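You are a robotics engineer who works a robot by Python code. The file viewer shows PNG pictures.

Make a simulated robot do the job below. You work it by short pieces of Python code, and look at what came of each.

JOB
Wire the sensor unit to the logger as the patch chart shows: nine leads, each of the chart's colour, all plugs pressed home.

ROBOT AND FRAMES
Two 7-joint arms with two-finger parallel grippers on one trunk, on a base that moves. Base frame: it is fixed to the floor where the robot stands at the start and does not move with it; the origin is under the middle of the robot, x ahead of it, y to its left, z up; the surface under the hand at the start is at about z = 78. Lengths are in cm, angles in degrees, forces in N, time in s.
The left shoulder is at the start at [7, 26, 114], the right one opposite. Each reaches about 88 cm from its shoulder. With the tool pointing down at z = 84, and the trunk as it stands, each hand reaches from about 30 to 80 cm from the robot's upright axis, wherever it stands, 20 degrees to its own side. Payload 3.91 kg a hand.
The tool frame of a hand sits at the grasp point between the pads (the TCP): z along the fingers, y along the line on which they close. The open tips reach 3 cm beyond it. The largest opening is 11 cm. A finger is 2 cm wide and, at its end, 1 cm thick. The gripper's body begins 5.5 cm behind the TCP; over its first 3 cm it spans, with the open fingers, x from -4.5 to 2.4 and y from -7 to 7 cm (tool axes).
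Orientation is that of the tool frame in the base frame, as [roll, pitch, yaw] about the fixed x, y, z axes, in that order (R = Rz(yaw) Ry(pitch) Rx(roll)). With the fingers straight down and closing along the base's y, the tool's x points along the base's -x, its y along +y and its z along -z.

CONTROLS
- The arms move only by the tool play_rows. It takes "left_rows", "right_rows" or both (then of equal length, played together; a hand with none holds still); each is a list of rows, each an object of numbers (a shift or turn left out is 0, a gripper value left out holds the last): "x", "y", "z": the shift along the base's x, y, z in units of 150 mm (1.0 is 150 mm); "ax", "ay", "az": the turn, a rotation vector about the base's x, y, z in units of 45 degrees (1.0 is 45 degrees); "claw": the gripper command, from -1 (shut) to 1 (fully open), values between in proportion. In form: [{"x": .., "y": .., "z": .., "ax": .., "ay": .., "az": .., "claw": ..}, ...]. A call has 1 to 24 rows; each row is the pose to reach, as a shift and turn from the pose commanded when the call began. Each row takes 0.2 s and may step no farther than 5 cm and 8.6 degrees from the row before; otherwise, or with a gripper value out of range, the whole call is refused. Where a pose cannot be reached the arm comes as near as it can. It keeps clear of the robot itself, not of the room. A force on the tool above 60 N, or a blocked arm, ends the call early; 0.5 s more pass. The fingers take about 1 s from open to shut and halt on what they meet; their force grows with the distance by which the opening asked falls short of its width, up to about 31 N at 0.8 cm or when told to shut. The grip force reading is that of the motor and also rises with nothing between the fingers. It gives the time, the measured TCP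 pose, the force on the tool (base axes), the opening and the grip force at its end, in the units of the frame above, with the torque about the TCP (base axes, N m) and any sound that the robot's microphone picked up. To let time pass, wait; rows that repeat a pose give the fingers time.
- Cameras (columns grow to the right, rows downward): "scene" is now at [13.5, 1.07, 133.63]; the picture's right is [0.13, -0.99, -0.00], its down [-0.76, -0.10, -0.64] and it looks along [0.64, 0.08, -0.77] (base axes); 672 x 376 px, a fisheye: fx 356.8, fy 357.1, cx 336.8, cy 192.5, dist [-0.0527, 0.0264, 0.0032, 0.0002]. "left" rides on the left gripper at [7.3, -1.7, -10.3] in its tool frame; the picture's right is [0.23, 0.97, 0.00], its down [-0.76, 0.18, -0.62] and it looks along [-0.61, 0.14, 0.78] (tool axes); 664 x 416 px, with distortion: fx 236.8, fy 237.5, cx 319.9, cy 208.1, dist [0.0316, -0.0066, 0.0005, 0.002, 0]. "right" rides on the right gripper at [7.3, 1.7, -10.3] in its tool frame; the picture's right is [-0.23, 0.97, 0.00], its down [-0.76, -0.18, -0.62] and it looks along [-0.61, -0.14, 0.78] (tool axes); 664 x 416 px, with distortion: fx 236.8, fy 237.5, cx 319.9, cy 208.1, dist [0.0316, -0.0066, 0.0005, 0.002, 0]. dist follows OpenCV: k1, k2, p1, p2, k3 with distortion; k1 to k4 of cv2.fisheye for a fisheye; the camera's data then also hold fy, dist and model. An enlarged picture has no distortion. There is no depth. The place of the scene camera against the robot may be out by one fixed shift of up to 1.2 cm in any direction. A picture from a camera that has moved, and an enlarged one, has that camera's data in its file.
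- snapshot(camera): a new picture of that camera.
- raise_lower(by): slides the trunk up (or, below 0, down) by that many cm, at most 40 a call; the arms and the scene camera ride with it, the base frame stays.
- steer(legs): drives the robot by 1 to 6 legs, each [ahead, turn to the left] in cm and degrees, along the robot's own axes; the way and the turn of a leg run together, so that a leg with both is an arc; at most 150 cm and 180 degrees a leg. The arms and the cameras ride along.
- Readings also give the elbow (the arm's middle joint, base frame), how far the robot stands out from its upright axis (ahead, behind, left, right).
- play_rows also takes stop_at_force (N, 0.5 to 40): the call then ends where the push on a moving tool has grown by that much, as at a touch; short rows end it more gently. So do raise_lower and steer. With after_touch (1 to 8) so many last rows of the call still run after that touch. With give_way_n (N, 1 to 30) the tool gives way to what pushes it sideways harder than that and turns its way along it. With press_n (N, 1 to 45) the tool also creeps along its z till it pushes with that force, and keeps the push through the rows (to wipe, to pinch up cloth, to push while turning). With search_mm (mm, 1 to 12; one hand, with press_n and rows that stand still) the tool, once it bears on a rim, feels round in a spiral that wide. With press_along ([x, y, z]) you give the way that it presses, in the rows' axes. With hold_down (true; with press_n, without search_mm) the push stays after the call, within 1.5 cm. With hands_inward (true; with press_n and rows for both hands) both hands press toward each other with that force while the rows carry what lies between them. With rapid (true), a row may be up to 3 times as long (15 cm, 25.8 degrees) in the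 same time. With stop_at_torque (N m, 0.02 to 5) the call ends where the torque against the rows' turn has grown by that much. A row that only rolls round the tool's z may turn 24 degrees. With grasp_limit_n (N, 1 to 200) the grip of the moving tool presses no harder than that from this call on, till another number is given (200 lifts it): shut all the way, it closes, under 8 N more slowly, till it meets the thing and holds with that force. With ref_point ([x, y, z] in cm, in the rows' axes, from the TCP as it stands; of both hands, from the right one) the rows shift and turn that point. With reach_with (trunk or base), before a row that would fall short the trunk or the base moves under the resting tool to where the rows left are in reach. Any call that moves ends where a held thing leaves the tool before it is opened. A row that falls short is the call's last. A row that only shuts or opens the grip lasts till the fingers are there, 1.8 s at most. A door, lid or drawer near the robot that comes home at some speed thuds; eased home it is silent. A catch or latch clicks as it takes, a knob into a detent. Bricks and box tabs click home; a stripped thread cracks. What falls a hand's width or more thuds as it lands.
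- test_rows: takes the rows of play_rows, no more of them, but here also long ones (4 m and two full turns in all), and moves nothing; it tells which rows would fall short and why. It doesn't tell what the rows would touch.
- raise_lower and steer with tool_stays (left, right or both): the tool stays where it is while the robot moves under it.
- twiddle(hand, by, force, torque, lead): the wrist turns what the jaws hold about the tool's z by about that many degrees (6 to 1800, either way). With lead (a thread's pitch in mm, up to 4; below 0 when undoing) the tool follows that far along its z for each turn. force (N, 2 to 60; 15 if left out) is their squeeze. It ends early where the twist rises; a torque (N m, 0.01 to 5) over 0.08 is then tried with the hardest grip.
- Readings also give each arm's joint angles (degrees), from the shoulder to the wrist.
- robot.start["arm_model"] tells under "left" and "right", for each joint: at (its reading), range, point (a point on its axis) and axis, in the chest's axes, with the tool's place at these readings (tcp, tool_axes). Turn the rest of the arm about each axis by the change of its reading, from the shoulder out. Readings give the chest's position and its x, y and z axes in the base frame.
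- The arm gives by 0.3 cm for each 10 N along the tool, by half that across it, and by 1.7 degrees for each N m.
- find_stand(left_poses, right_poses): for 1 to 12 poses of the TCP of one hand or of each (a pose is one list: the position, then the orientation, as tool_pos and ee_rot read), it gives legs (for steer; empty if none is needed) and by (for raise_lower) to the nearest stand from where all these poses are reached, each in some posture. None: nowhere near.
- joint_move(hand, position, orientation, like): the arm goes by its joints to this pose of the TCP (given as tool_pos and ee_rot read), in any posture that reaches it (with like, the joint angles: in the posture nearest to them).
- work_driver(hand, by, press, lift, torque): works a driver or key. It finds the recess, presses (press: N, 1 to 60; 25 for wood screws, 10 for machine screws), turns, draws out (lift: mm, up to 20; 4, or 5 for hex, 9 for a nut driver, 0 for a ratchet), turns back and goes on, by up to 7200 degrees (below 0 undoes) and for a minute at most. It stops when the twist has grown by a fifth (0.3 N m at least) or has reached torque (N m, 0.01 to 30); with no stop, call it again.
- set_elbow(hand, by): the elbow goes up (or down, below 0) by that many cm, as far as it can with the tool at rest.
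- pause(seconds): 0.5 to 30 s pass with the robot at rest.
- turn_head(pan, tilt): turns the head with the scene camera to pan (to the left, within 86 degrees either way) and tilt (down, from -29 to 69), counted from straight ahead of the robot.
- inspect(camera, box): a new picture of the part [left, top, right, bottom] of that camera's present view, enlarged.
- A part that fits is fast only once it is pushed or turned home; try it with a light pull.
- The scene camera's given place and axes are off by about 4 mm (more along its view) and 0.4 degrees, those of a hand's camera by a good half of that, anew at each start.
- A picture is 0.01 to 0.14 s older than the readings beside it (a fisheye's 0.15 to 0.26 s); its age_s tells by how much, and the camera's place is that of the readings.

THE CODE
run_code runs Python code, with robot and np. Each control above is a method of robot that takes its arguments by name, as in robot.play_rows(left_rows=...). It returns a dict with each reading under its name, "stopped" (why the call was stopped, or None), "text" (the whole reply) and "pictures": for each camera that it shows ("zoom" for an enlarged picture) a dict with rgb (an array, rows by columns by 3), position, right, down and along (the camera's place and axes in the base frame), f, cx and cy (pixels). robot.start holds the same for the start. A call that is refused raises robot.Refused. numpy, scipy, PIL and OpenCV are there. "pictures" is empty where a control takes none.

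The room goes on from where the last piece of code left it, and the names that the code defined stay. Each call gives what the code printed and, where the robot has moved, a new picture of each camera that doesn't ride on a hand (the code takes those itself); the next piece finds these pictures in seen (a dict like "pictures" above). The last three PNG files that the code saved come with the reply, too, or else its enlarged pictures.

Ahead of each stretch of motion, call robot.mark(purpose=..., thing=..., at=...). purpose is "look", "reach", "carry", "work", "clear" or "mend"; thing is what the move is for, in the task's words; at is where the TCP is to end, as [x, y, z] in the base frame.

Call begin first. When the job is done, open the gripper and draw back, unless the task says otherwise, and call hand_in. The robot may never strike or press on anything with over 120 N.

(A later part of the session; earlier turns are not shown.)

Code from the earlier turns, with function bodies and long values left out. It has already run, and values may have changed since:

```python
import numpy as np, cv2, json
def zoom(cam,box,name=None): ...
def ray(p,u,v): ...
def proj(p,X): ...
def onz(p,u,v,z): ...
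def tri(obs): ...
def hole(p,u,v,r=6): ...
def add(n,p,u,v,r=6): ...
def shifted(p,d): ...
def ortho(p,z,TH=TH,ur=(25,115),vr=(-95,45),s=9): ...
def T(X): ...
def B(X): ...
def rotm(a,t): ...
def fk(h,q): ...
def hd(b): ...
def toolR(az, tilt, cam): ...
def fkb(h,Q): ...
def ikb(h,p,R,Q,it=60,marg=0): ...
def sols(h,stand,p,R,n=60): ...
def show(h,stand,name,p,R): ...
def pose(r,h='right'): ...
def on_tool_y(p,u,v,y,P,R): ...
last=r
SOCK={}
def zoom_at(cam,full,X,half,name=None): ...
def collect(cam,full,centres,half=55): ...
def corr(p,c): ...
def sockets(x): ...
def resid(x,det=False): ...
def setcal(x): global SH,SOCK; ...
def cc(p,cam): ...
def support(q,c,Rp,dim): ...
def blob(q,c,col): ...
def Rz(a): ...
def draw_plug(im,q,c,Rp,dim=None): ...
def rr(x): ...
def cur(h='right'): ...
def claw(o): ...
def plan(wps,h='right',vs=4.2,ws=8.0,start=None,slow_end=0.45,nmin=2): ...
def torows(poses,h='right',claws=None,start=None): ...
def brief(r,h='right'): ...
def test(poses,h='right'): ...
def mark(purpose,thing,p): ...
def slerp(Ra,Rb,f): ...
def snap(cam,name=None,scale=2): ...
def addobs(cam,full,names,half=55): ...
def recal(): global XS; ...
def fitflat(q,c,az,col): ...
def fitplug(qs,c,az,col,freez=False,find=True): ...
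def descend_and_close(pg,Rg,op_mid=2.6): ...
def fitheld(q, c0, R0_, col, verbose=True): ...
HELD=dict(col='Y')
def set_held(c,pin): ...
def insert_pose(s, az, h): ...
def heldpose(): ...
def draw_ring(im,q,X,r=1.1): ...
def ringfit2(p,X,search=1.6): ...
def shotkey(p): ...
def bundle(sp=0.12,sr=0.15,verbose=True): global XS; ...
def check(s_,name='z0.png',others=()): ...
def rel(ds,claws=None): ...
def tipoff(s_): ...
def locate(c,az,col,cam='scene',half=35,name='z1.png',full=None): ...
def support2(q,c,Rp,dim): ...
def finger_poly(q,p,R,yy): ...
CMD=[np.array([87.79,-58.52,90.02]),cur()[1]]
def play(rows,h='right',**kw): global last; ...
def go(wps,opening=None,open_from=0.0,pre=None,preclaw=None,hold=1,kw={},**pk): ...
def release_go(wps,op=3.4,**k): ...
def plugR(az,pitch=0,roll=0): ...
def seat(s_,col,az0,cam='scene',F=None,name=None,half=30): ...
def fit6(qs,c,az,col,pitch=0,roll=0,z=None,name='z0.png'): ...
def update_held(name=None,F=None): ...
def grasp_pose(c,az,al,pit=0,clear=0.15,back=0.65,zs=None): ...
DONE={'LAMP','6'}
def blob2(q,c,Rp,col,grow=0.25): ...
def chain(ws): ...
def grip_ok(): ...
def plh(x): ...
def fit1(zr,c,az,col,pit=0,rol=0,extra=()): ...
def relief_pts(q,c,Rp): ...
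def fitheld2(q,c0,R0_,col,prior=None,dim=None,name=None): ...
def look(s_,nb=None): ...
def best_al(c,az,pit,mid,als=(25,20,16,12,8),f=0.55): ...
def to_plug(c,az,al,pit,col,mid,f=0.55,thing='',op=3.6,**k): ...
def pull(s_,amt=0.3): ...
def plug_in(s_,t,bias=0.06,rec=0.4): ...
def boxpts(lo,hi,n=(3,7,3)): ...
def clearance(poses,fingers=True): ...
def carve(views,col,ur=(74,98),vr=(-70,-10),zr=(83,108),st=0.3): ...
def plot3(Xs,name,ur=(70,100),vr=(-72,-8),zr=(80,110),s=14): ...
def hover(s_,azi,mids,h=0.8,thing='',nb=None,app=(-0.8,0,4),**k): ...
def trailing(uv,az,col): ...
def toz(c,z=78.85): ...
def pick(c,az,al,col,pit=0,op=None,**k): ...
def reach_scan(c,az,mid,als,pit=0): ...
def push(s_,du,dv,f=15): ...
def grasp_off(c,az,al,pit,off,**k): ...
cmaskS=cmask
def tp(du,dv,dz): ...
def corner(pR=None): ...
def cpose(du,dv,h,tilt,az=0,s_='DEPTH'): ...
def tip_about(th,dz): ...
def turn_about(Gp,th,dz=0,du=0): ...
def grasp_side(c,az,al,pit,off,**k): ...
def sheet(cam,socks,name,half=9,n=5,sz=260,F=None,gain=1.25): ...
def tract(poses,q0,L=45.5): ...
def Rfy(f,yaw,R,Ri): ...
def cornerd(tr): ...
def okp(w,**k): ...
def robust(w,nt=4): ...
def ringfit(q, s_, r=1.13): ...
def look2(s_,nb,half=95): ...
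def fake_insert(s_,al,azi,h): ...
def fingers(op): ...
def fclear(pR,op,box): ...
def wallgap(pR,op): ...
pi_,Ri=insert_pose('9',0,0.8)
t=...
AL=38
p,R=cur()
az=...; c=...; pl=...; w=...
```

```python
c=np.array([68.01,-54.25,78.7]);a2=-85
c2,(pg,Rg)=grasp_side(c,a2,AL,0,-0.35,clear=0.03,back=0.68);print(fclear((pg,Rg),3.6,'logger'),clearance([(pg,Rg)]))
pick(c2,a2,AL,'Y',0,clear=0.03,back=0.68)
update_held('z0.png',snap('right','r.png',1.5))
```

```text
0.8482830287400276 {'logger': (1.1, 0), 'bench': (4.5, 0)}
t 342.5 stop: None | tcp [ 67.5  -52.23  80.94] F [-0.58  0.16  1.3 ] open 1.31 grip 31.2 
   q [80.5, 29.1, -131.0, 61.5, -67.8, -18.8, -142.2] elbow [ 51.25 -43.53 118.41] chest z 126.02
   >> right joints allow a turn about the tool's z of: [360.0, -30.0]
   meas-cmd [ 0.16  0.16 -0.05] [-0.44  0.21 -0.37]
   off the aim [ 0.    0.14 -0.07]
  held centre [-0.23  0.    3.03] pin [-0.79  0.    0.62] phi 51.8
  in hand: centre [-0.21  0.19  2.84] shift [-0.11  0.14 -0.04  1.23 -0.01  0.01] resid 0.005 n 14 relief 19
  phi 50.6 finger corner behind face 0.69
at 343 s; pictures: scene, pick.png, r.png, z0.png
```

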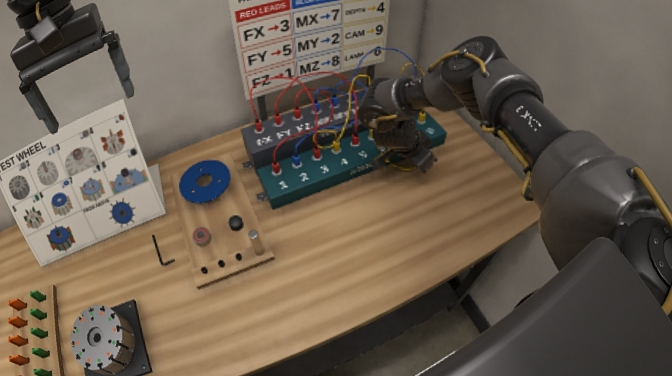

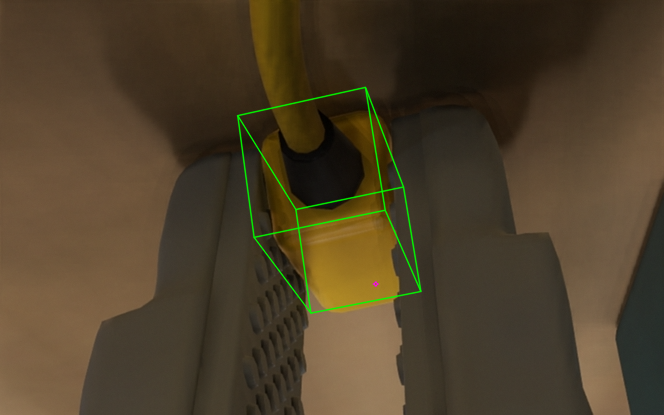

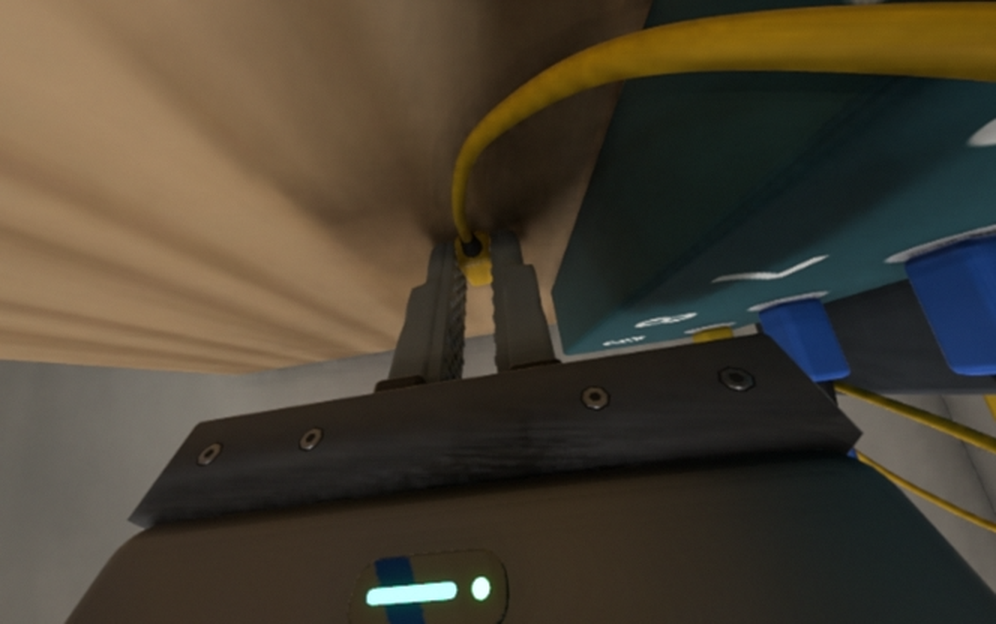

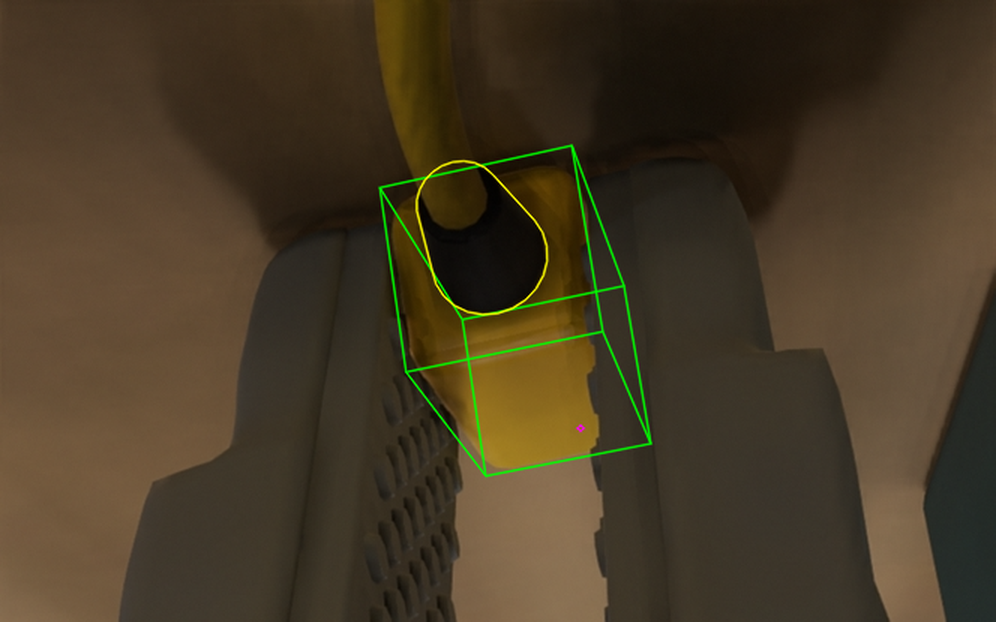

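```python
HELD['c'][1]=0.04
p,R=cur();pi_,Ri=insert_pose('CAM',0,0)
w=[(p+[-1.2,0,4.5],R),(np.array([63,-52,92.]),slerp(R,Ri,0.4)),(np.array([66,-52,98.]),slerp(R,Ri,0.85)),(pi_+[-15,2,8],Ri)]
pl=plan(w,vs=3.6,ws=6.8);print(len(pl),clearance(pl),okp(w+[(pi_+[-3,1,7],Ri),(pi_,Ri)]),robust(w))
if robust(w):
    mark('carry','yellow plug to sensor socket CAM',insert_pose('CAM',0,-1.4)[0])
    r=go(w,vs=3.6,ws=6.8)
    F=snap('right','r.png',1.5);S=snap('scene')
    qs=zoom_at('scene',cc(S,'scene'),np.array([83,-54,92.]),50,'z1.png');qr=zoom_at('right',cc(F,'right'),SOCK['CAM']+[-2,0,1],100,'z2.png')
```

```text
21 {'logger': (2.7, 0)} True True
t 347.4 stop: None | tcp [ 73.01 -52.28  99.38] F [-0.45 -0.5  -0.2 ] open 1.31 grip 30.8 
   q [84.8, 72.0, -103.9, 97.6, -22.8, -22.1, -76.4] elbow [ 32.42 -62.07 123.81] chest z 126.15
   >> right joints allow a turn about the tool's z of: [250.0, -100.0]
   meas-cmd [ 0.09 -0.31 -0.05] [-0.06  0.07  0.17]
   rows 22
at 348 s; pictures: scene, r.png, z1.png, z2.png
```

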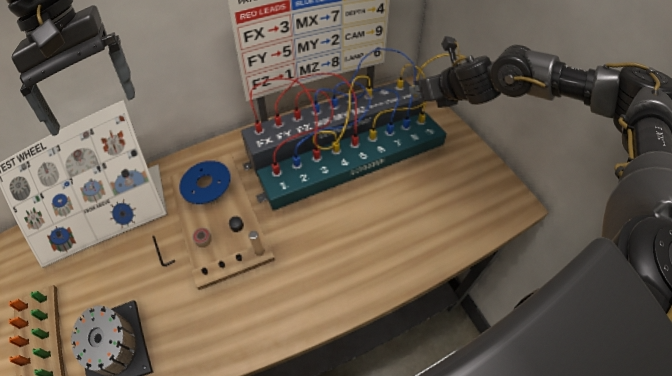

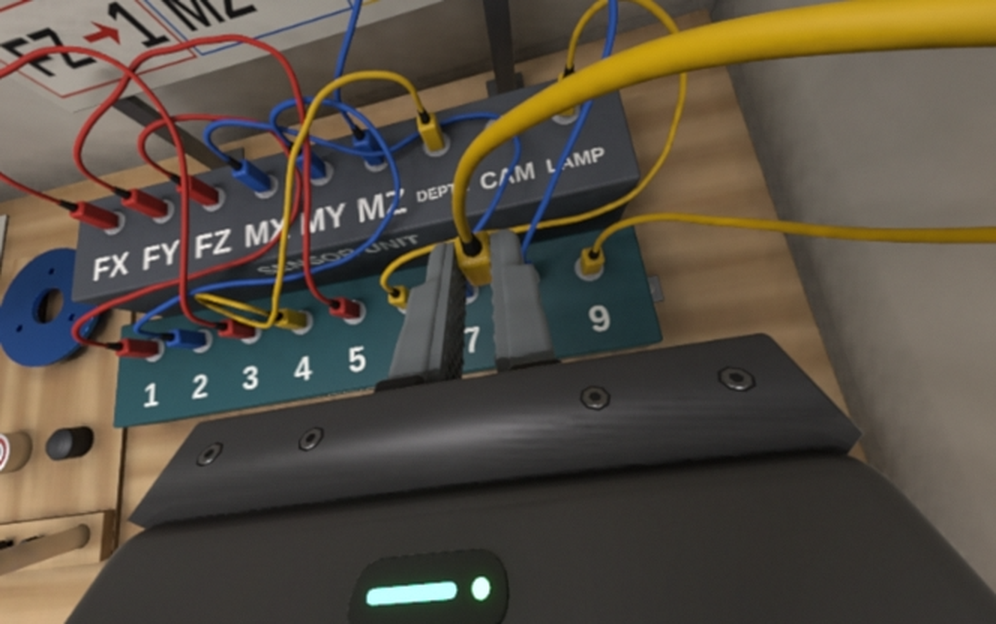

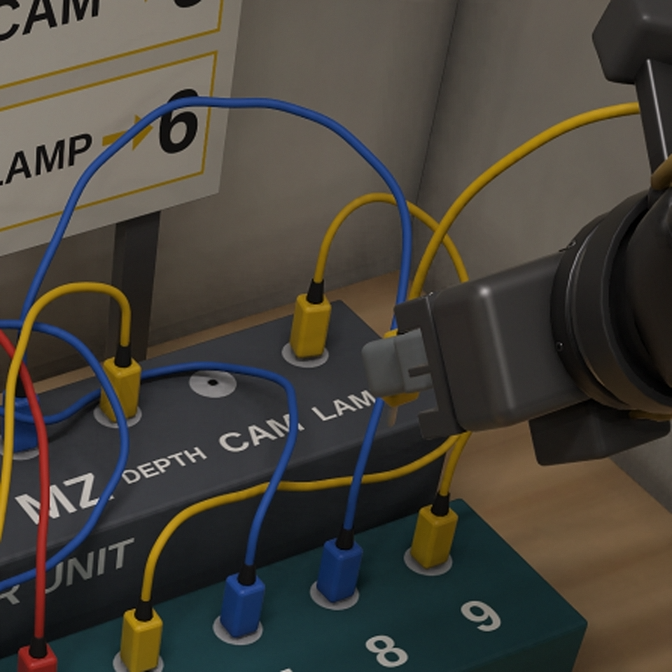

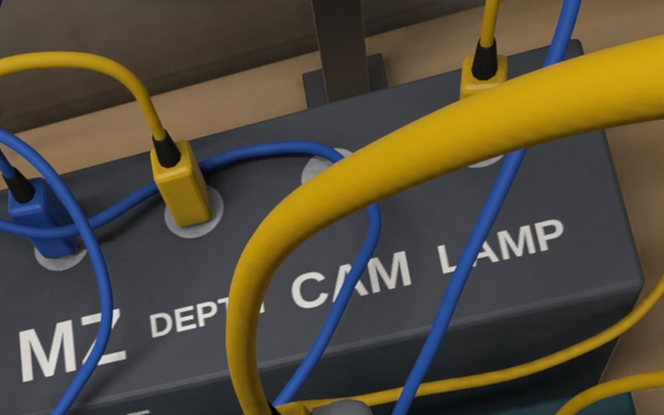

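```python
update_held('z0.png',F)
qs2=cc(zoom_at('scene',cc(S,'scene'),SOCK['CAM']+[-2,0,2],18,'z1.png'),'scene')
q0=cc(qr,'right')
def centreline(q,box):
    m=cmaskS(q['rgb'],'B');x0,y0,x1,y1=box;mm=np.zeros_like(m);mm[y0:y1,x0:x1]=m[y0:y1,x0:x1]
    d=cv2.distanceTransform(mm,cv2.DIST_L2,5);mx=cv2.dilate(d,np.ones((3,3),np.uint8))
    ys,xs=np.nonzero((d>=mx-0.4)&(d>2.2));return np.c_[xs,ys].astype(float)
A=centreline(q0,(205,130,395,400))
ms=cv2.distanceTransform(cmaskS(qs2['rgb'],'B'),cv2.DIST_L2,5)
A=A[np.argsort(np.arctan2(A[:,1]-260,A[:,0]-280))][::12]
for a in A:
    hs=np.arange(0.2,8,0.05);X=np.array([onz(q0,a[0],a[1],86.66+h) for h in hs]);uv=np.int32(np.round(proj(qs2,X)))
    ok=(uv>=0).all(1)&(uv<ms.shape[0]).all(1);v=np.zeros(len(hs));v[ok]=ms[uv[ok,1],uv[ok,0]]
    pk=[i for i in range(1,len(hs)-1) if v[i]>3 and v[i]>=v[i-1] and v[i]>v[i+1]]
    print(a,[np.round(T(X[i])-SOCK['CAM'],1).tolist() for i in pk][:4])
```

```text
in hand: centre [0.13 0.02 3.04] shift [ 0.34 -0.02  0.19  3.78  0.1  -0.01] resid 0.036 n 20 relief 19
  phi 46.8 finger corner behind face 0.60
[208. 163.] []
[218. 159.] []
[227. 156.] []
[238. 153.] [[1.5, 3.1, 0.5], [1.4, 3.1, 0.6]]
[249. 151.] [[1.6, 2.7, 0.3], [1.5, 2.7, 0.5], [1.4, 2.7, 0.6]]
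[258. 149.] [[1.6, 2.3, 0.4], [1.5, 2.3, 0.5]]
[266. 148.] [[1.6, 2.0, 0.3], [1.5, 2.0, 0.4], [1.4, 2.0, 0.5]]
[274. 147.] [[1.5, 1.8, 0.4], [1.4, 1.7, 0.5]]
[283. 147.] [[1.4, 1.4, 0.4], [1.3, 1.4, 0.5], [1.2, 1.4, 0.6]]
[289. 147.] [[1.3, 1.2, 0.4], [1.2, 1.2, 0.5]]
[295. 147.] [[1.3, 1.0, 0.3], [1.2, 1.0, 0.5], [1.1, 1.0, 0.6]]
[301. 147.] [[1.1, 0.8, 0.4], [1.0, 0.8, 0.5], [1.0, 0.8, 0.6]]
[307. 147.] [[1.2, 0.6, 0.3], [1.1, 0.6, 0.4], [1.0, 0.6, 0.5]]
[316. 148.] [[0.9, 0.3, 0.4], [0.9, 0.3, 0.5]]
[325. 151.] [[0.8, -0.0, 0.4], [0.6, -0.0, 0.5], [0.6, -0.0, 0.6]]
[375. 207.] [[-2.8, -1.3, 1.6]]
[375. 217.] [[-3.4, -1.2, 1.9]]
[375. 223.] [[-3.6, -1.2, 1.9]]
[374. 230.] [[-3.9, -1.1, 2.0], [-4.0, -1.1, 2.1]]
[372. 239.] [[-4.3, -1.0, 2.1], [-4.4, -1.0, 2.2]]
[363. 256.] [[-4.9, -0.6, 2.3], [-5.1, -0.6, 2.5]]
[358. 267.] [[-5.3, -0.4, 2.3], [-5.4, -0.4, 2.5]]
[353. 276.] [[-5.6, -0.2, 2.4], [-5.7, -0.2, 2.5]]
[349. 284.] [[-5.9, -0.0, 2.5]]
[345. 291.] [[-6.2, 0.1, 2.6], [-6.3, 0.1, 2.7]]
[342. 298.] [[-6.4, 0.3, 2.6], [-6.5, 0.3, 2.7]]
[338. 308.] [[-6.6, 0.4, 2.5], [-6.8, 0.4, 2.7]]
[333. 317.] [[-7.0, 0.6, 2.6], [-7.1, 0.6, 2.7]]
[329. 326.] [[-7.2, 0.8, 2.5], [-7.3, 0.8, 2.6], [-7.3, 0.8, 2.7]]
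[324. 335.] [[-7.4, 1.0, 2.4], [-7.5, 1.0, 2.6], [-7.6, 1.0, 2.7]]
[320. 343.] [[-7.6, 1.2, 2.4], [-7.7, 1.2, 2.5], [-7.8, 1.2, 2.8]]
[315. 352.] [[-7.8, 1.4, 2.3], [-7.9, 1.4, 2.4], [-8.0, 1.4, 2.5], [-8.0, 1.4, 2.6]]
[311. 359.] [[-8.0, 1.6, 2.2], [-8.1, 1.5, 2.3], [-8.1, 1.5, 2.4], [-8.2, 1.5, 2.5]]
[303. 371.] [[-8.2, 1.9, 2.0], [-8.3, 1.9, 2.2], [-8.4, 1.9, 2.3], [-8.4, 1.8, 2.4]]
[296. 380.] [[-8.4, 2.1, 1.9], [-8.5, 2.1, 2.1], [-8.6, 2.1, 2.3], [-8.7, 2.1, 2.5]]
[288. 392.] [[-8.7, 2.5, 1.7], [-8.8, 2.5, 1.9], [-8.9, 2.4, 2.1], [-8.9, 2.4, 2.2]]
at 348 s; pictures: z0.png, z1.png
```

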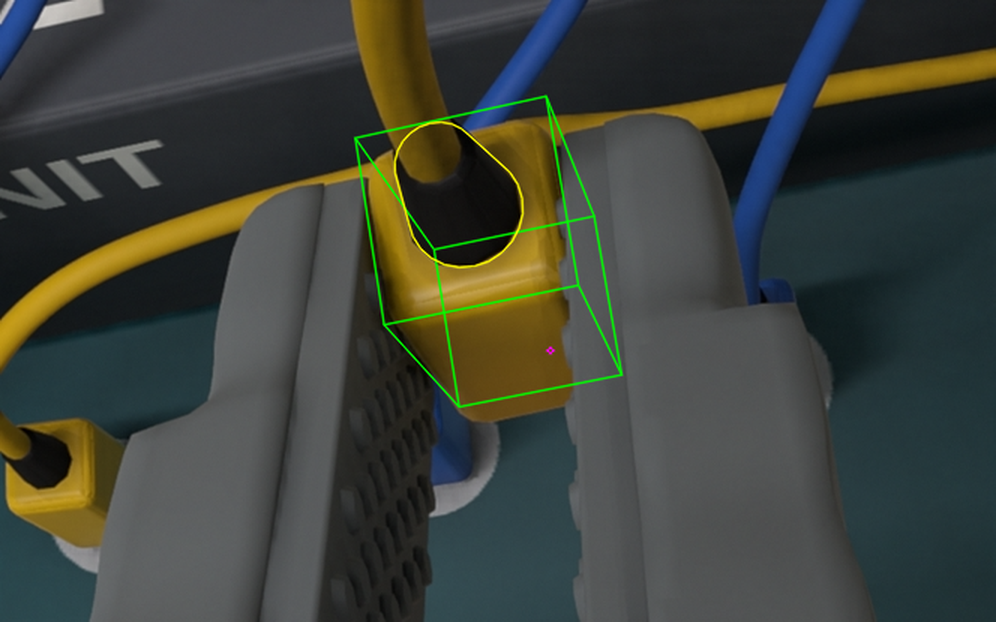

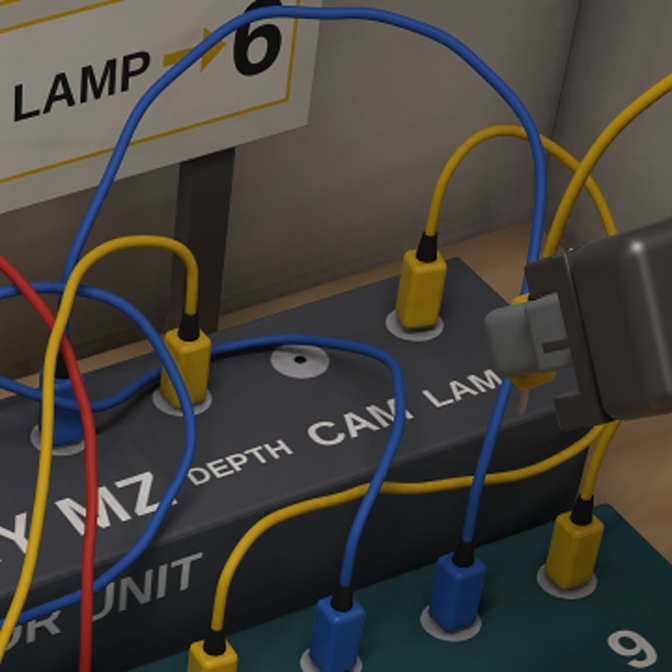

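```python
HELD['c']=np.array([-0.15,0.04,2.86]);ph=np.radians(50.8);HELD['a']=np.array([-np.sin(ph),0,np.cos(ph)])
AZ=-30;p,R=cur();pi_,Ri=insert_pose('CAM',AZ,0);pz,Rz0=insert_pose('CAM',-18,0)
w=[(pz+[-6,2.6,6.5],Rz0),(pi_+[-1.8,1.0,3.2],Ri),(pi_+[-0.9,0.55,0.75],Ri),(pi_+[0,0,0.55],Ri)]
pl=plan(w,vs=2.8,ws=6);print(len(pl),clearance(pl),okp(w+[(pi_+[0,0,-2],Ri)]),robust(w))
r=go(w,vs=2.8,ws=6)
F=snap('right','r.png',1.5);t=look2('CAM',['CAM','LAMP','DEPTH'])
S=snap('scene');qs2=cc(zoom_at('scene',cc(S,'scene'),SOCK['CAM']+[-2,0,2],18,'z1.png'),'scene')
```

```text
9 {'sensor': (5.5, 8), 'chart': (6.0, 8)} True True
t 350.1 stop: None | tcp [ 88.3  -52.89  91.96] F [ 1.14 -1.14  0.4 ] open 1.31 grip 31.0 
   q [76.1, 37.4, -100.8, 48.2, -28.2, -28.6, -56.0] elbow [ 48.89 -47.56 118.11] chest z 126.49
   >> right joints allow a turn about the tool's z of: [360.0, -150.0]
   meas-cmd [0.14 0.03 0.03] [0.32 0.05 0.16]
   rows 10
  in hand: centre [-0.11  0.02  2.89] shift [ 0.04 -0.02  0.03  0.43 -0.02 -0.01] resid 0.009 n 16 relief 19
  phi 50.4 finger corner behind face 0.64
[('CAM', (array([-0.02, -0.  ,  0.  ]), 17)), ('LAMP', (array([-0.01,  0.02,  0.  ]), 46)), ('DEPTH', (array([ 0.01, -0.02,  0.  ]), 16))]
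  TIP - SOCKET [0.21 0.04 0.59] lag [0.14 0.03 0.03]
at 350 s; pictures: scene, r.png, z2.png, z1.png
```

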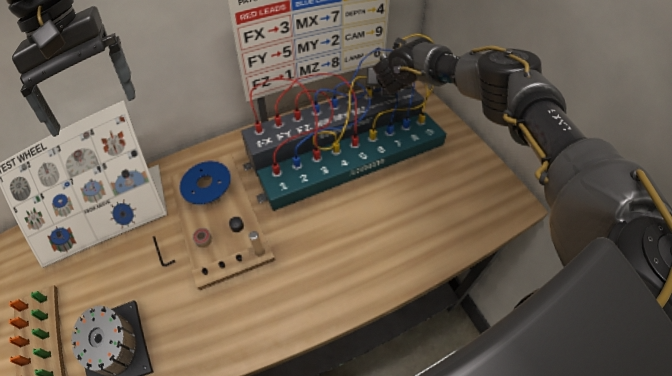

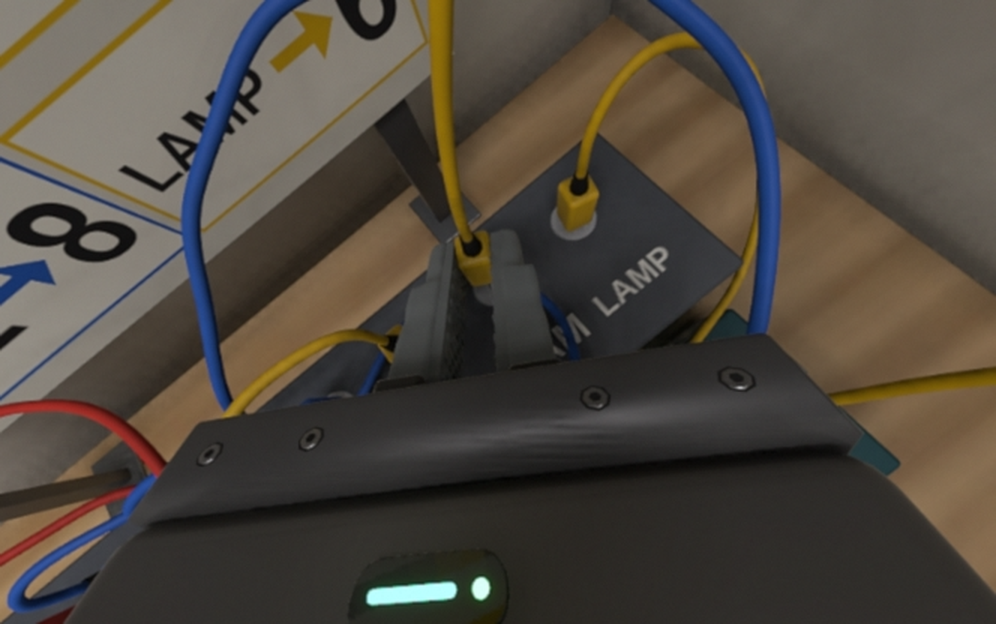

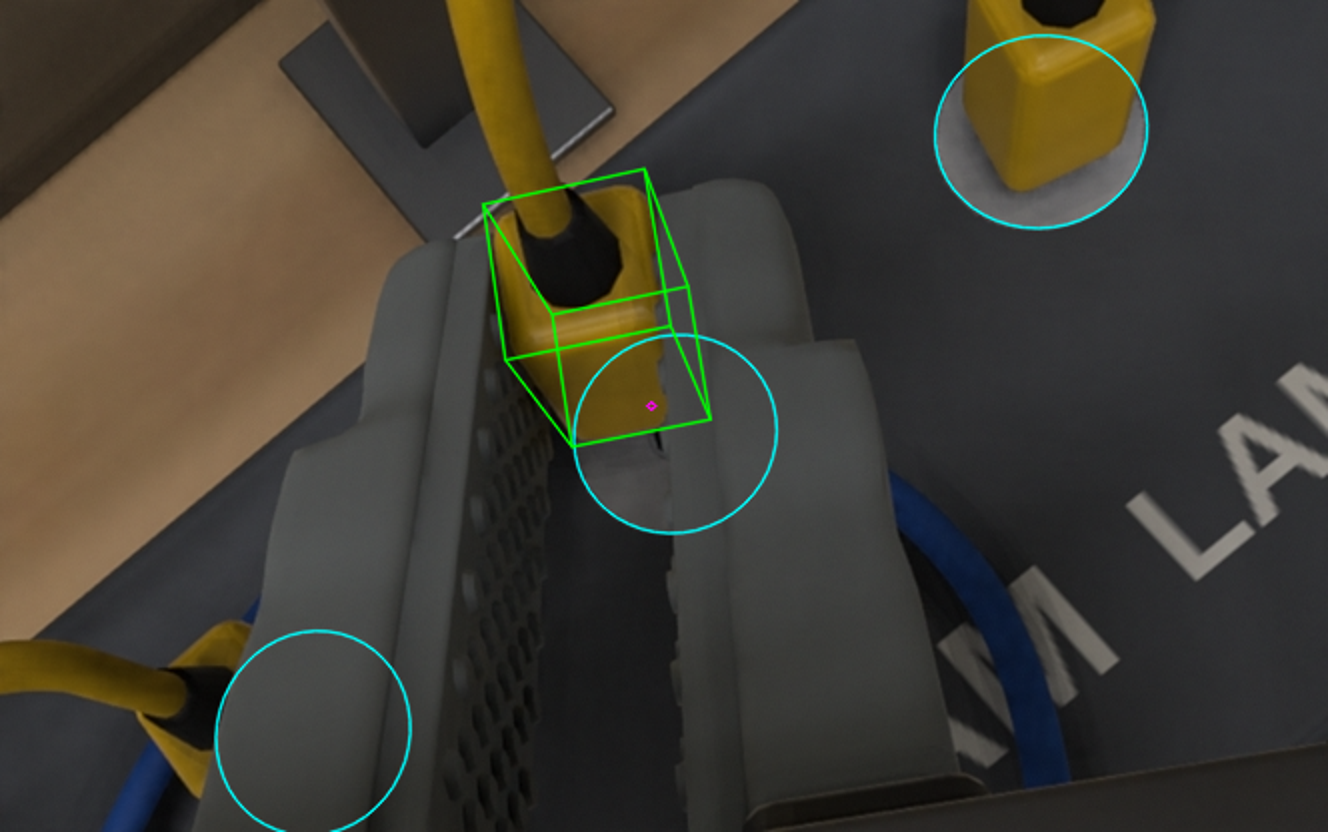

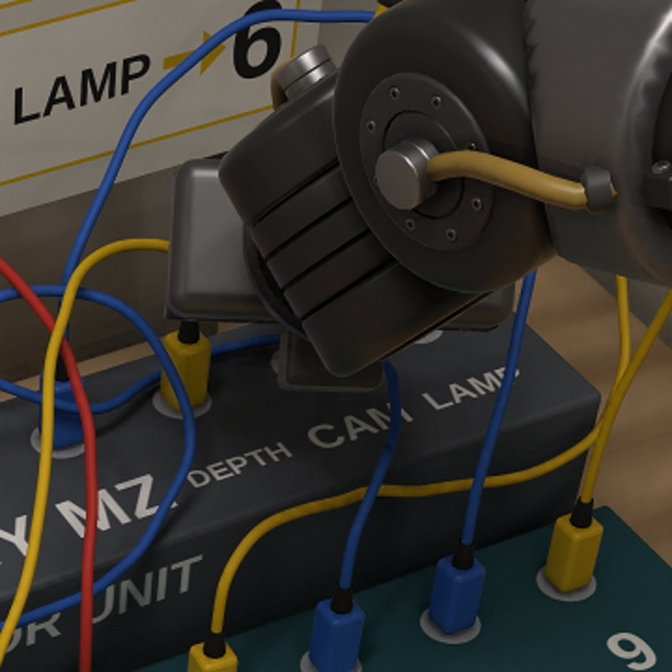

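```python
mark('work','stand the plug in socket CAM',cur()[0]+[-0.2,0,-1.4])
du,dv=-0.17,-0.04
r=play(rel([(du,dv,-z) for z in (0.05,0.3,0.6,0.9,1.2,1.42,1.48,1.48)]),stop_at_force=6)
print(tipoff('CAM'))
if not r['stopped'] and tipoff('CAM')[2]<-0.55:
    r=play(rel([(0,0,0),(0,0,0)],[claw(2.2),None]))
print('corner',corner()-SOCK['CAM'],corner(CMD)-SOCK['CAM'])
F=snap('right');q=cc(zoom_at('right',cc(F,'right'),SOCK['CAM']+[0,0,1],85,'z0.png'),'right')
```

```text
t 352.1 stop: None | tcp [ 88.12 -53.01  90.63] F [ 1.79 -2.56  2.8 ] open 1.31 grip 30.9 
   q [74.8, 36.9, -101.1, 47.4, -26.4, -28.7, -56.2] elbow [ 48.65 -47.08 117.25] chest z 126.49
   >> right joints allow a turn about the tool's z of: [360.0, -150.0]
   meas-cmd [ 0.13 -0.05  0.18] [ 0.01 -0.24  0.01]
[ 0.04 -0.11 -0.73]
t 352.9 stop: None | tcp [ 87.94 -52.87  90.6 ] F [ 0.01 -0.73 -0.7 ] open 2.23 grip 0.1 
   q [74.7, 36.8, -101.0, 47.1, -26.9, -28.3, -56.1] elbow [ 48.5  -47.47 117.5 ] chest z 126.49
   >> right joints allow a turn about the tool's z of: [360.0, -150.0]
   meas-cmd [-0.05  0.08  0.15] [ 0.16  0.14 -0.07]
corner [-0.58  0.3   1.27] [-0.52  0.21  1.12]
at 353 s; pictures: scene, z0.png
```

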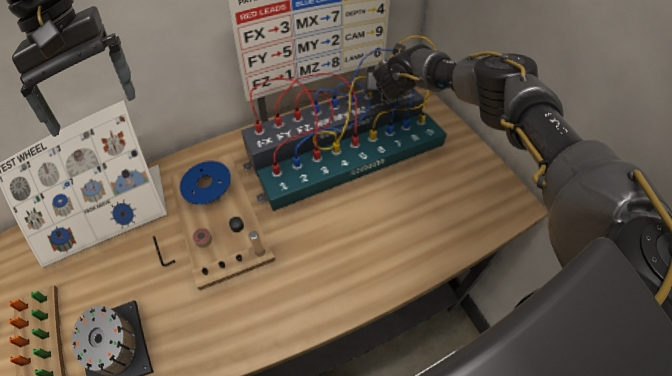

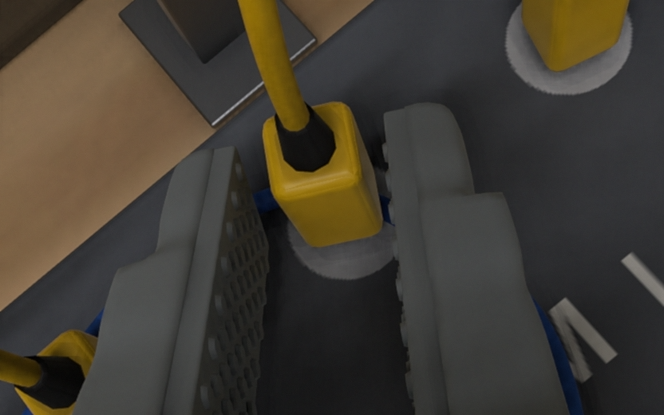

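```python
H_=hd(AZ);Lft=hd(AZ+90)
def cp2(d,l,h,tilt): 
    x=d*H_+l*Lft;return cpose(x[0],x[1],h,tilt,AZ,'CAM')
def hf(x): return np.round([np.dot(x,H_),np.dot(x,Lft),x[2]],2)
print(hf(corner()-SOCK['CAM']),hf(corner(CMD)-SOCK['CAM']))
l0=-0.06
ps=[cp2(-1.1,l0,1.05,52),cp2(-1.6,l0,0.7,54),cp2(-1.7,l0,0.3,55)]+[cp2(d,l0,0.17,55) for d in (-1.3,-0.85,-0.4,0.05,0.5,0.85)]+[cp2(0.95,l0,0.35,55),cp2(0.95,l0,0.52,55),cp2(0.95,l0,0.52,55)]
print(clearance(ps),chain(ps))
mark('work','push the blue cord out from under the CAM plug',ps[-1][0])
r=play(torows(ps,start=CMD),stop_at_force=4)
print(hf(corner()-SOCK['CAM']))
F=snap('right','r.png',1.5);q=cc(zoom_at('right',cc(F,'right'),SOCK['CAM']+[0.3,0,1],95,'z0.png'),'right')
```

```text
[-0.65 -0.03  1.27] [-0.56 -0.08  1.12]
{'sensor': (2.3, 5), 'chart': (4.9, 9)} every row is in reach
t 355.7 stop: None | tcp [ 89.06 -53.55  89.75] F [-3.18  1.28  0.4 ] open 2.22 grip 0.2 
   q [72.7, 34.7, -102.5, 42.4, -20.2, -27.8, -57.6] elbow [ 49.02 -45.95 115.96] chest z 126.49
   >> right joints allow a turn about the tool's z of: [360.0, -150.0]
   meas-cmd [-0.08  0.05  0.03] [ 0.55  0.14 -0.08]
[ 0.84 -0.05  0.54]
at 356 s; pictures: scene, r.png, z0.png
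```

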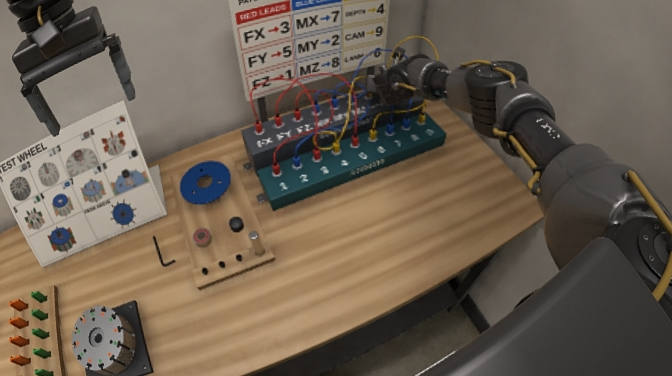

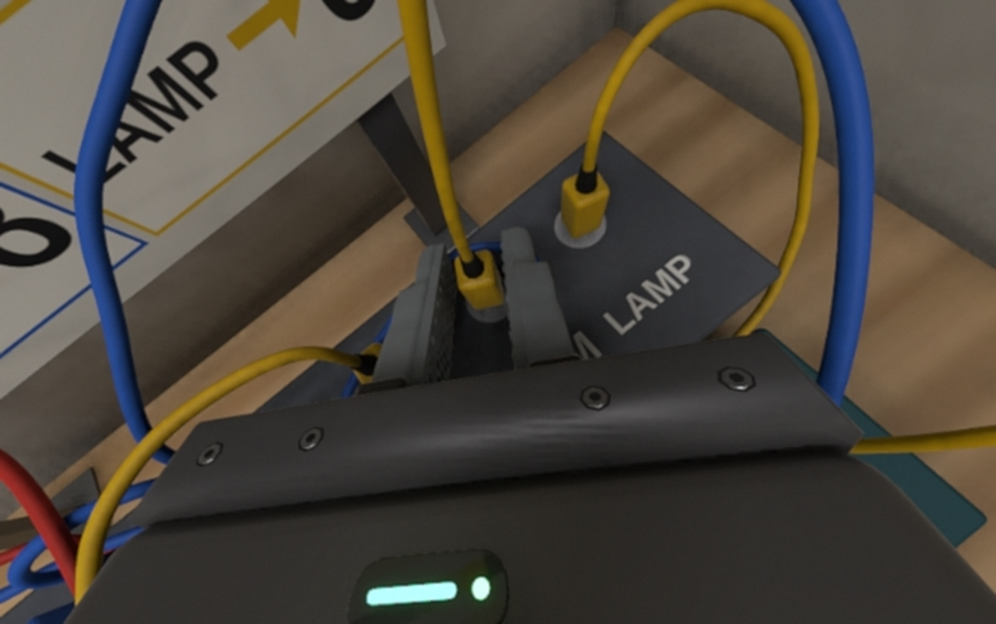

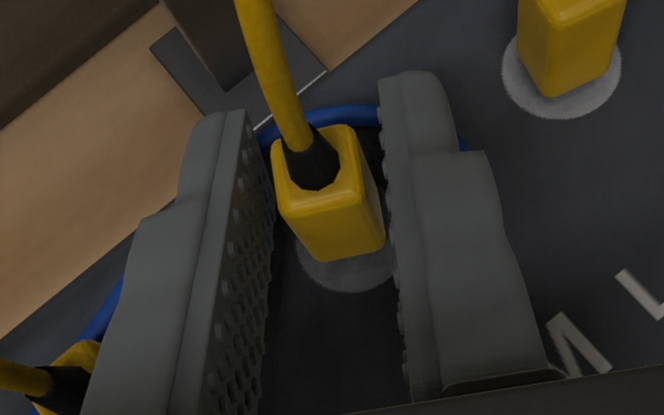

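```python
mark('work','press plug into socket CAM',cur()[0]+[0,0,-0.45])
d=-0.15*H_+[0,0,0.16]
r=play(rel([d,d],[None,-1]));print(hf(corner()-SOCK['CAM']))
F=snap('right');q=cc(zoom_at('right',cc(F,'right'),SOCK['CAM']+[0.3,0,1],95,'z0.png'),'right')
S=snap('scene');qs2=cc(zoom_at('scene',cc(S,'scene'),SOCK['CAM']+[-5,0,0],20,'z1.png'),'scene')
```

```text
t 356.7 stop: None | tcp [ 89.14 -53.52  89.83] F [-1.52 -0.62  0.2 ] open 1.32 grip 31.6 
   q [72.8, 35.2, -102.7, 43.4, -19.8, -28.5, -57.7] elbow [ 48.7  -46.55 116.15] chest z 126.49
   >> right joints allow a turn about the tool's z of: [360.0, -150.0]
   meas-cmd [ 0.13  0.   -0.05] [ 0.25 -0.03 -0.02]
[0.91 0.01 0.63]
at 357 s; pictures: scene, z0.png, z1.png
```

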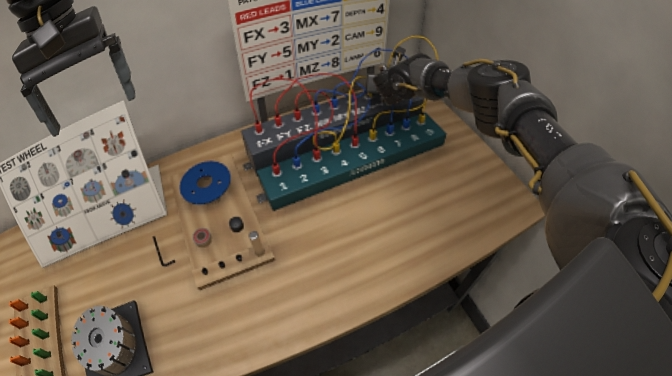

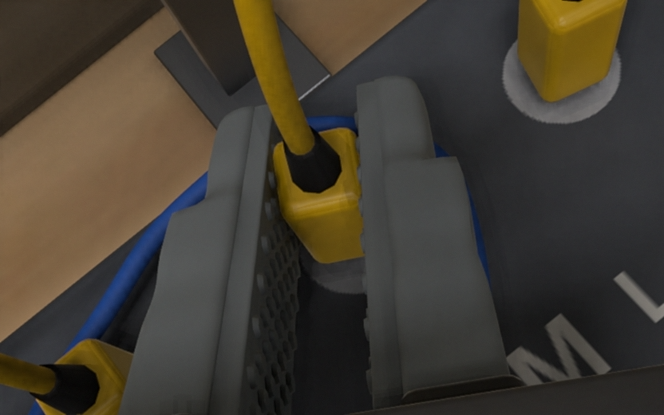

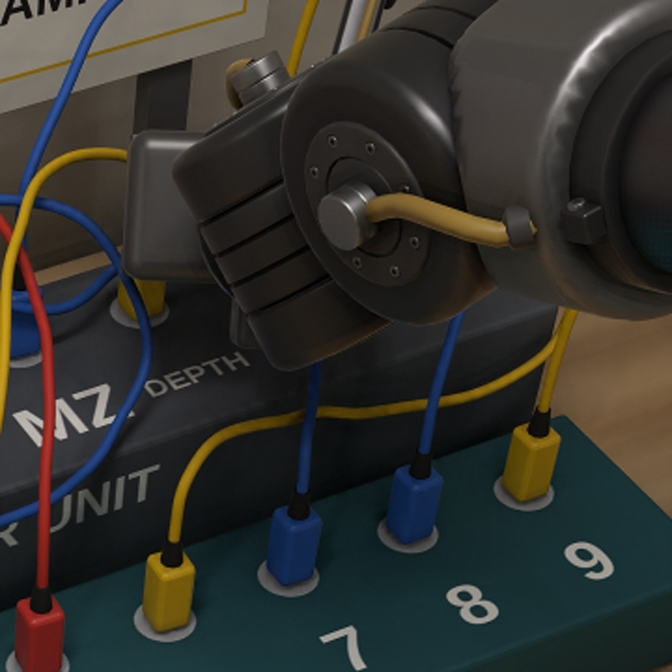

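```python
z0=cur()[0][2];C0=[CMD[0].copy(),CMD[1].copy()]
r=play(rel([(0,0,-z) for z in np.arange(0.2,2.3,0.2)]),stop_at_force=16)
if r['stopped']: CMD[0]=np.array([C0[0][0],C0[0][1],cur()[0][2]-0.06*T(r['right_contact_force'])[2]-0.05]);CMD[1]=C0[1]
print('sank',z0-cur()[0][2],hf(corner()-SOCK['CAM']))
F=snap('right');q=cc(zoom_at('right',cc(F,'right'),SOCK['CAM']+[0.3,0,1],95,'z0.png'),'right')
```

```text
t 359.2 stop: stopped in row 10 (right hand): the force on the tool changed by as much as was asked; the commanded pose now lies on the row's line, as far along as the tool got | tcp [ 89.21 -53.47  89.19] F [-5.48  1.18  4.3 ] open 1.32 grip 31.0 
   q [71.7, 33.9, -102.6, 40.8, -18.8, -27.6, -58.0] elbow [ 48.95 -45.58 115.3 ] chest z 126.36
   >> right joints allow a turn about the tool's z of: [360.0, -150.0]
   >> heard: snap
   >> stopped in row 10 (right hand): the force on the tool changed by as much as was asked; the commanded pose now lies on the row's line, as far along as the tool got
sank 0.6400000000000006 [ 0.95  0.09 -0.  ]
at 359 s; pictures: scene, z0.png
```

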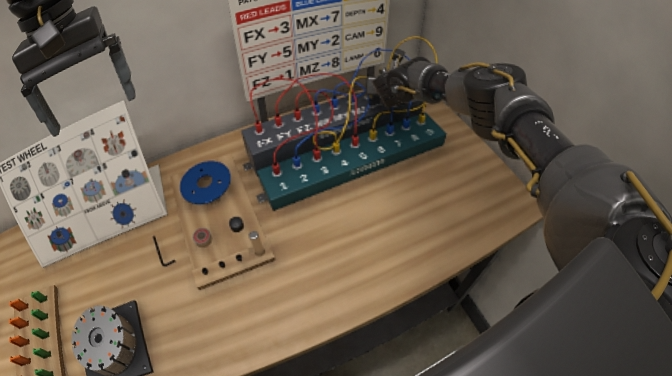

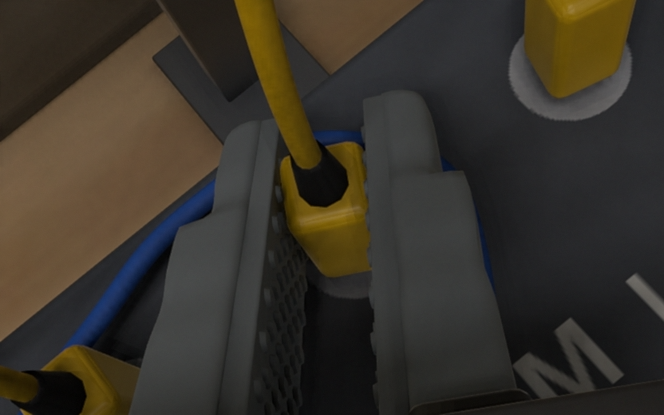

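```python
ds=[-0.08*H_,-0.08*H_,-0.2*H_+[0,0,0.45],-0.9*H_+[0,0,0.8],-1.5*H_+[0,0,0.95],-1.6*H_+[0,0,0.95],-1.6*H_+[0,0,0.95]]
r=play(rel(ds,[None,claw(2.0)]+[None]*5));print(hf(corner()-SOCK['CAM']))
F=snap('right');q=cc(zoom_at('right',cc(F,'right'),SOCK['CAM']+[0,-1,1],95,'z0.png'),'right')
seat('CAM','Y',AZ,'right',F,'z1.png',50);seat('LAMP','Y',0,'right',F,None,50)
```

```text
t 361.0 stop: None | tcp [ 87.85 -52.81  89.95] F [-0.39  0.11  0.2 ] open 1.99 grip 0.1 
   q [72.9, 37.9, -102.4, 50.3, -20.3, -32.6, -56.7] elbow [ 48.02 -48.14 116.47] chest z 126.4
   >> right joints allow a turn about the tool's z of: [360.0, -150.0]
   meas-cmd [ 0.23 -0.09  0.12] [ 0.25 -0.03 -0.02]
[-0.56 -0.01  0.75]
  seat CAM right gap -0.19 [ 0.1  -0.08] az -30 resid 0.015
  seat LAMP right gap -0.09 [ 0.1  -0.21] az -15 resid 0.033
at 361 s; pictures: scene, z0.png, z1.png
```

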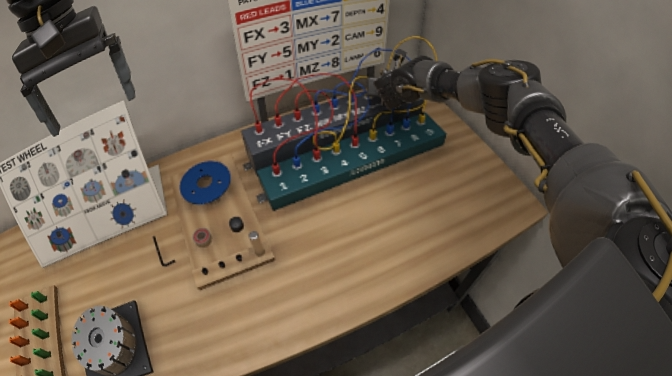

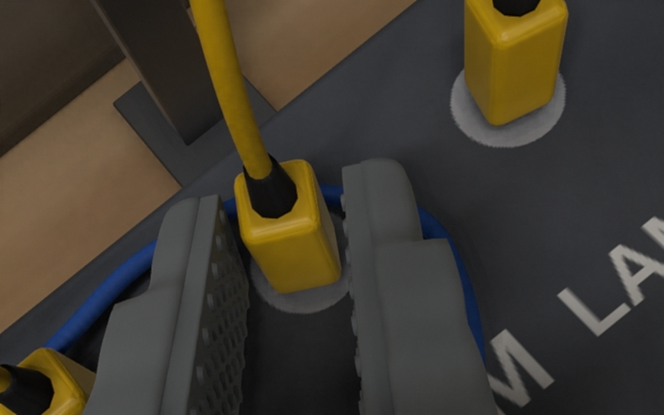

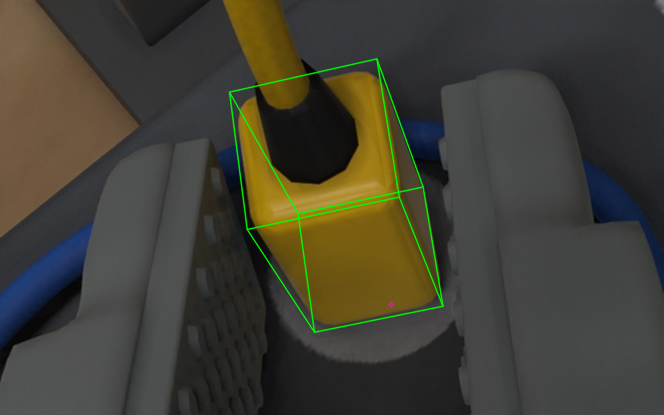

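```python
r=play(rel([(0,0,0),(0,0,0)],[None,-1]));z0=cur()[0][2];C0=[CMD[0].copy(),CMD[1].copy()]
r=play(rel([(0,0,-z) for z in np.arange(0.2,1.7,0.2)]),stop_at_force=15)
if r['stopped']: CMD[0]=np.array([C0[0][0],C0[0][1],cur()[0][2]-0.055*T(r['right_contact_force'])[2]-0.1]);CMD[1]=C0[1]
print('sank',z0-cur()[0][2]);z0=cur()[0][2]
d=0.055*T(last['right_contact_force'])[2]+0.25
mark('work','light pull on the plug in CAM',cur()[0])
r=play(rel([(0,0,d*0.6),(0,0,d),(0,0,d)]));print('pull',-T(r['right_contact_force'])[2],'rose',cur()[0][2]-z0);DONE.add('CAM')
F=snap('right','r.png',1.5);q=cc(zoom_at('right',cc(F,'right'),SOCK['CAM']+[0,-1,1],95,'z0.png'),'right')
S=snap('scene');qs2=cc(zoom_at('scene',cc(S,'scene'),np.array([84,-55,97.]),50,'z1.png'),'scene')
```

```text
t 361.7 stop: None | tcp [ 87.88 -52.78  89.96] F [1.06 0.85 2.  ] open 1.3 grip 31.0 
   q [72.9, 37.9, -102.4, 50.1, -20.3, -32.5, -56.7] elbow [ 48.02 -48.14 116.47] chest z 126.4
   >> right joints allow a turn about the tool's z of: [360.0, -150.0]
   meas-cmd [ 0.26 -0.06  0.13] [ 0.25 -0.03 -0.02]
t 363.7 stop: stopped in row 7 (right hand): the force on the tool changed by as much as was asked; the commanded pose now lies on the row's line, as far along as the tool got | tcp [ 87.83 -52.82  89.94] F [1.74 0.67 2.  ] open 1.3 grip 31.3 
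   q [72.6, 37.8, -102.5, 50.2, -19.5, -33.2, -56.8] elbow [ 47.98 -47.64 116.4 ] chest z 126.47
   >> right joints allow a turn about the tool's z of: [360.0, -150.0]
   >> stopped in row 7 (right hand): the force on the tool changed by as much as was asked; the commanded pose now lies on the row's line, as far along as the tool got
sank 0.01999999999999602
t 364.5 stop: None | tcp [ 87.88 -52.83  89.97] F [ 1.19 -2.09  0.4 ] open 1.3 grip 30.9 
   q [72.9, 37.8, -102.2, 50.2, -20.6, -33.0, -56.8] elbow [ 47.71 -47.41 116.24] chest z 126.38
   >> right joints allow a turn about the tool's z of: [360.0, -150.0]
   meas-cmd [ 0.25 -0.1  -0.12] [ 0.    0.12 -0.23]
pull -0.4 rose 0.030000000000001137
at 364 s; pictures: scene, r.png, z0.png, z1.png
```

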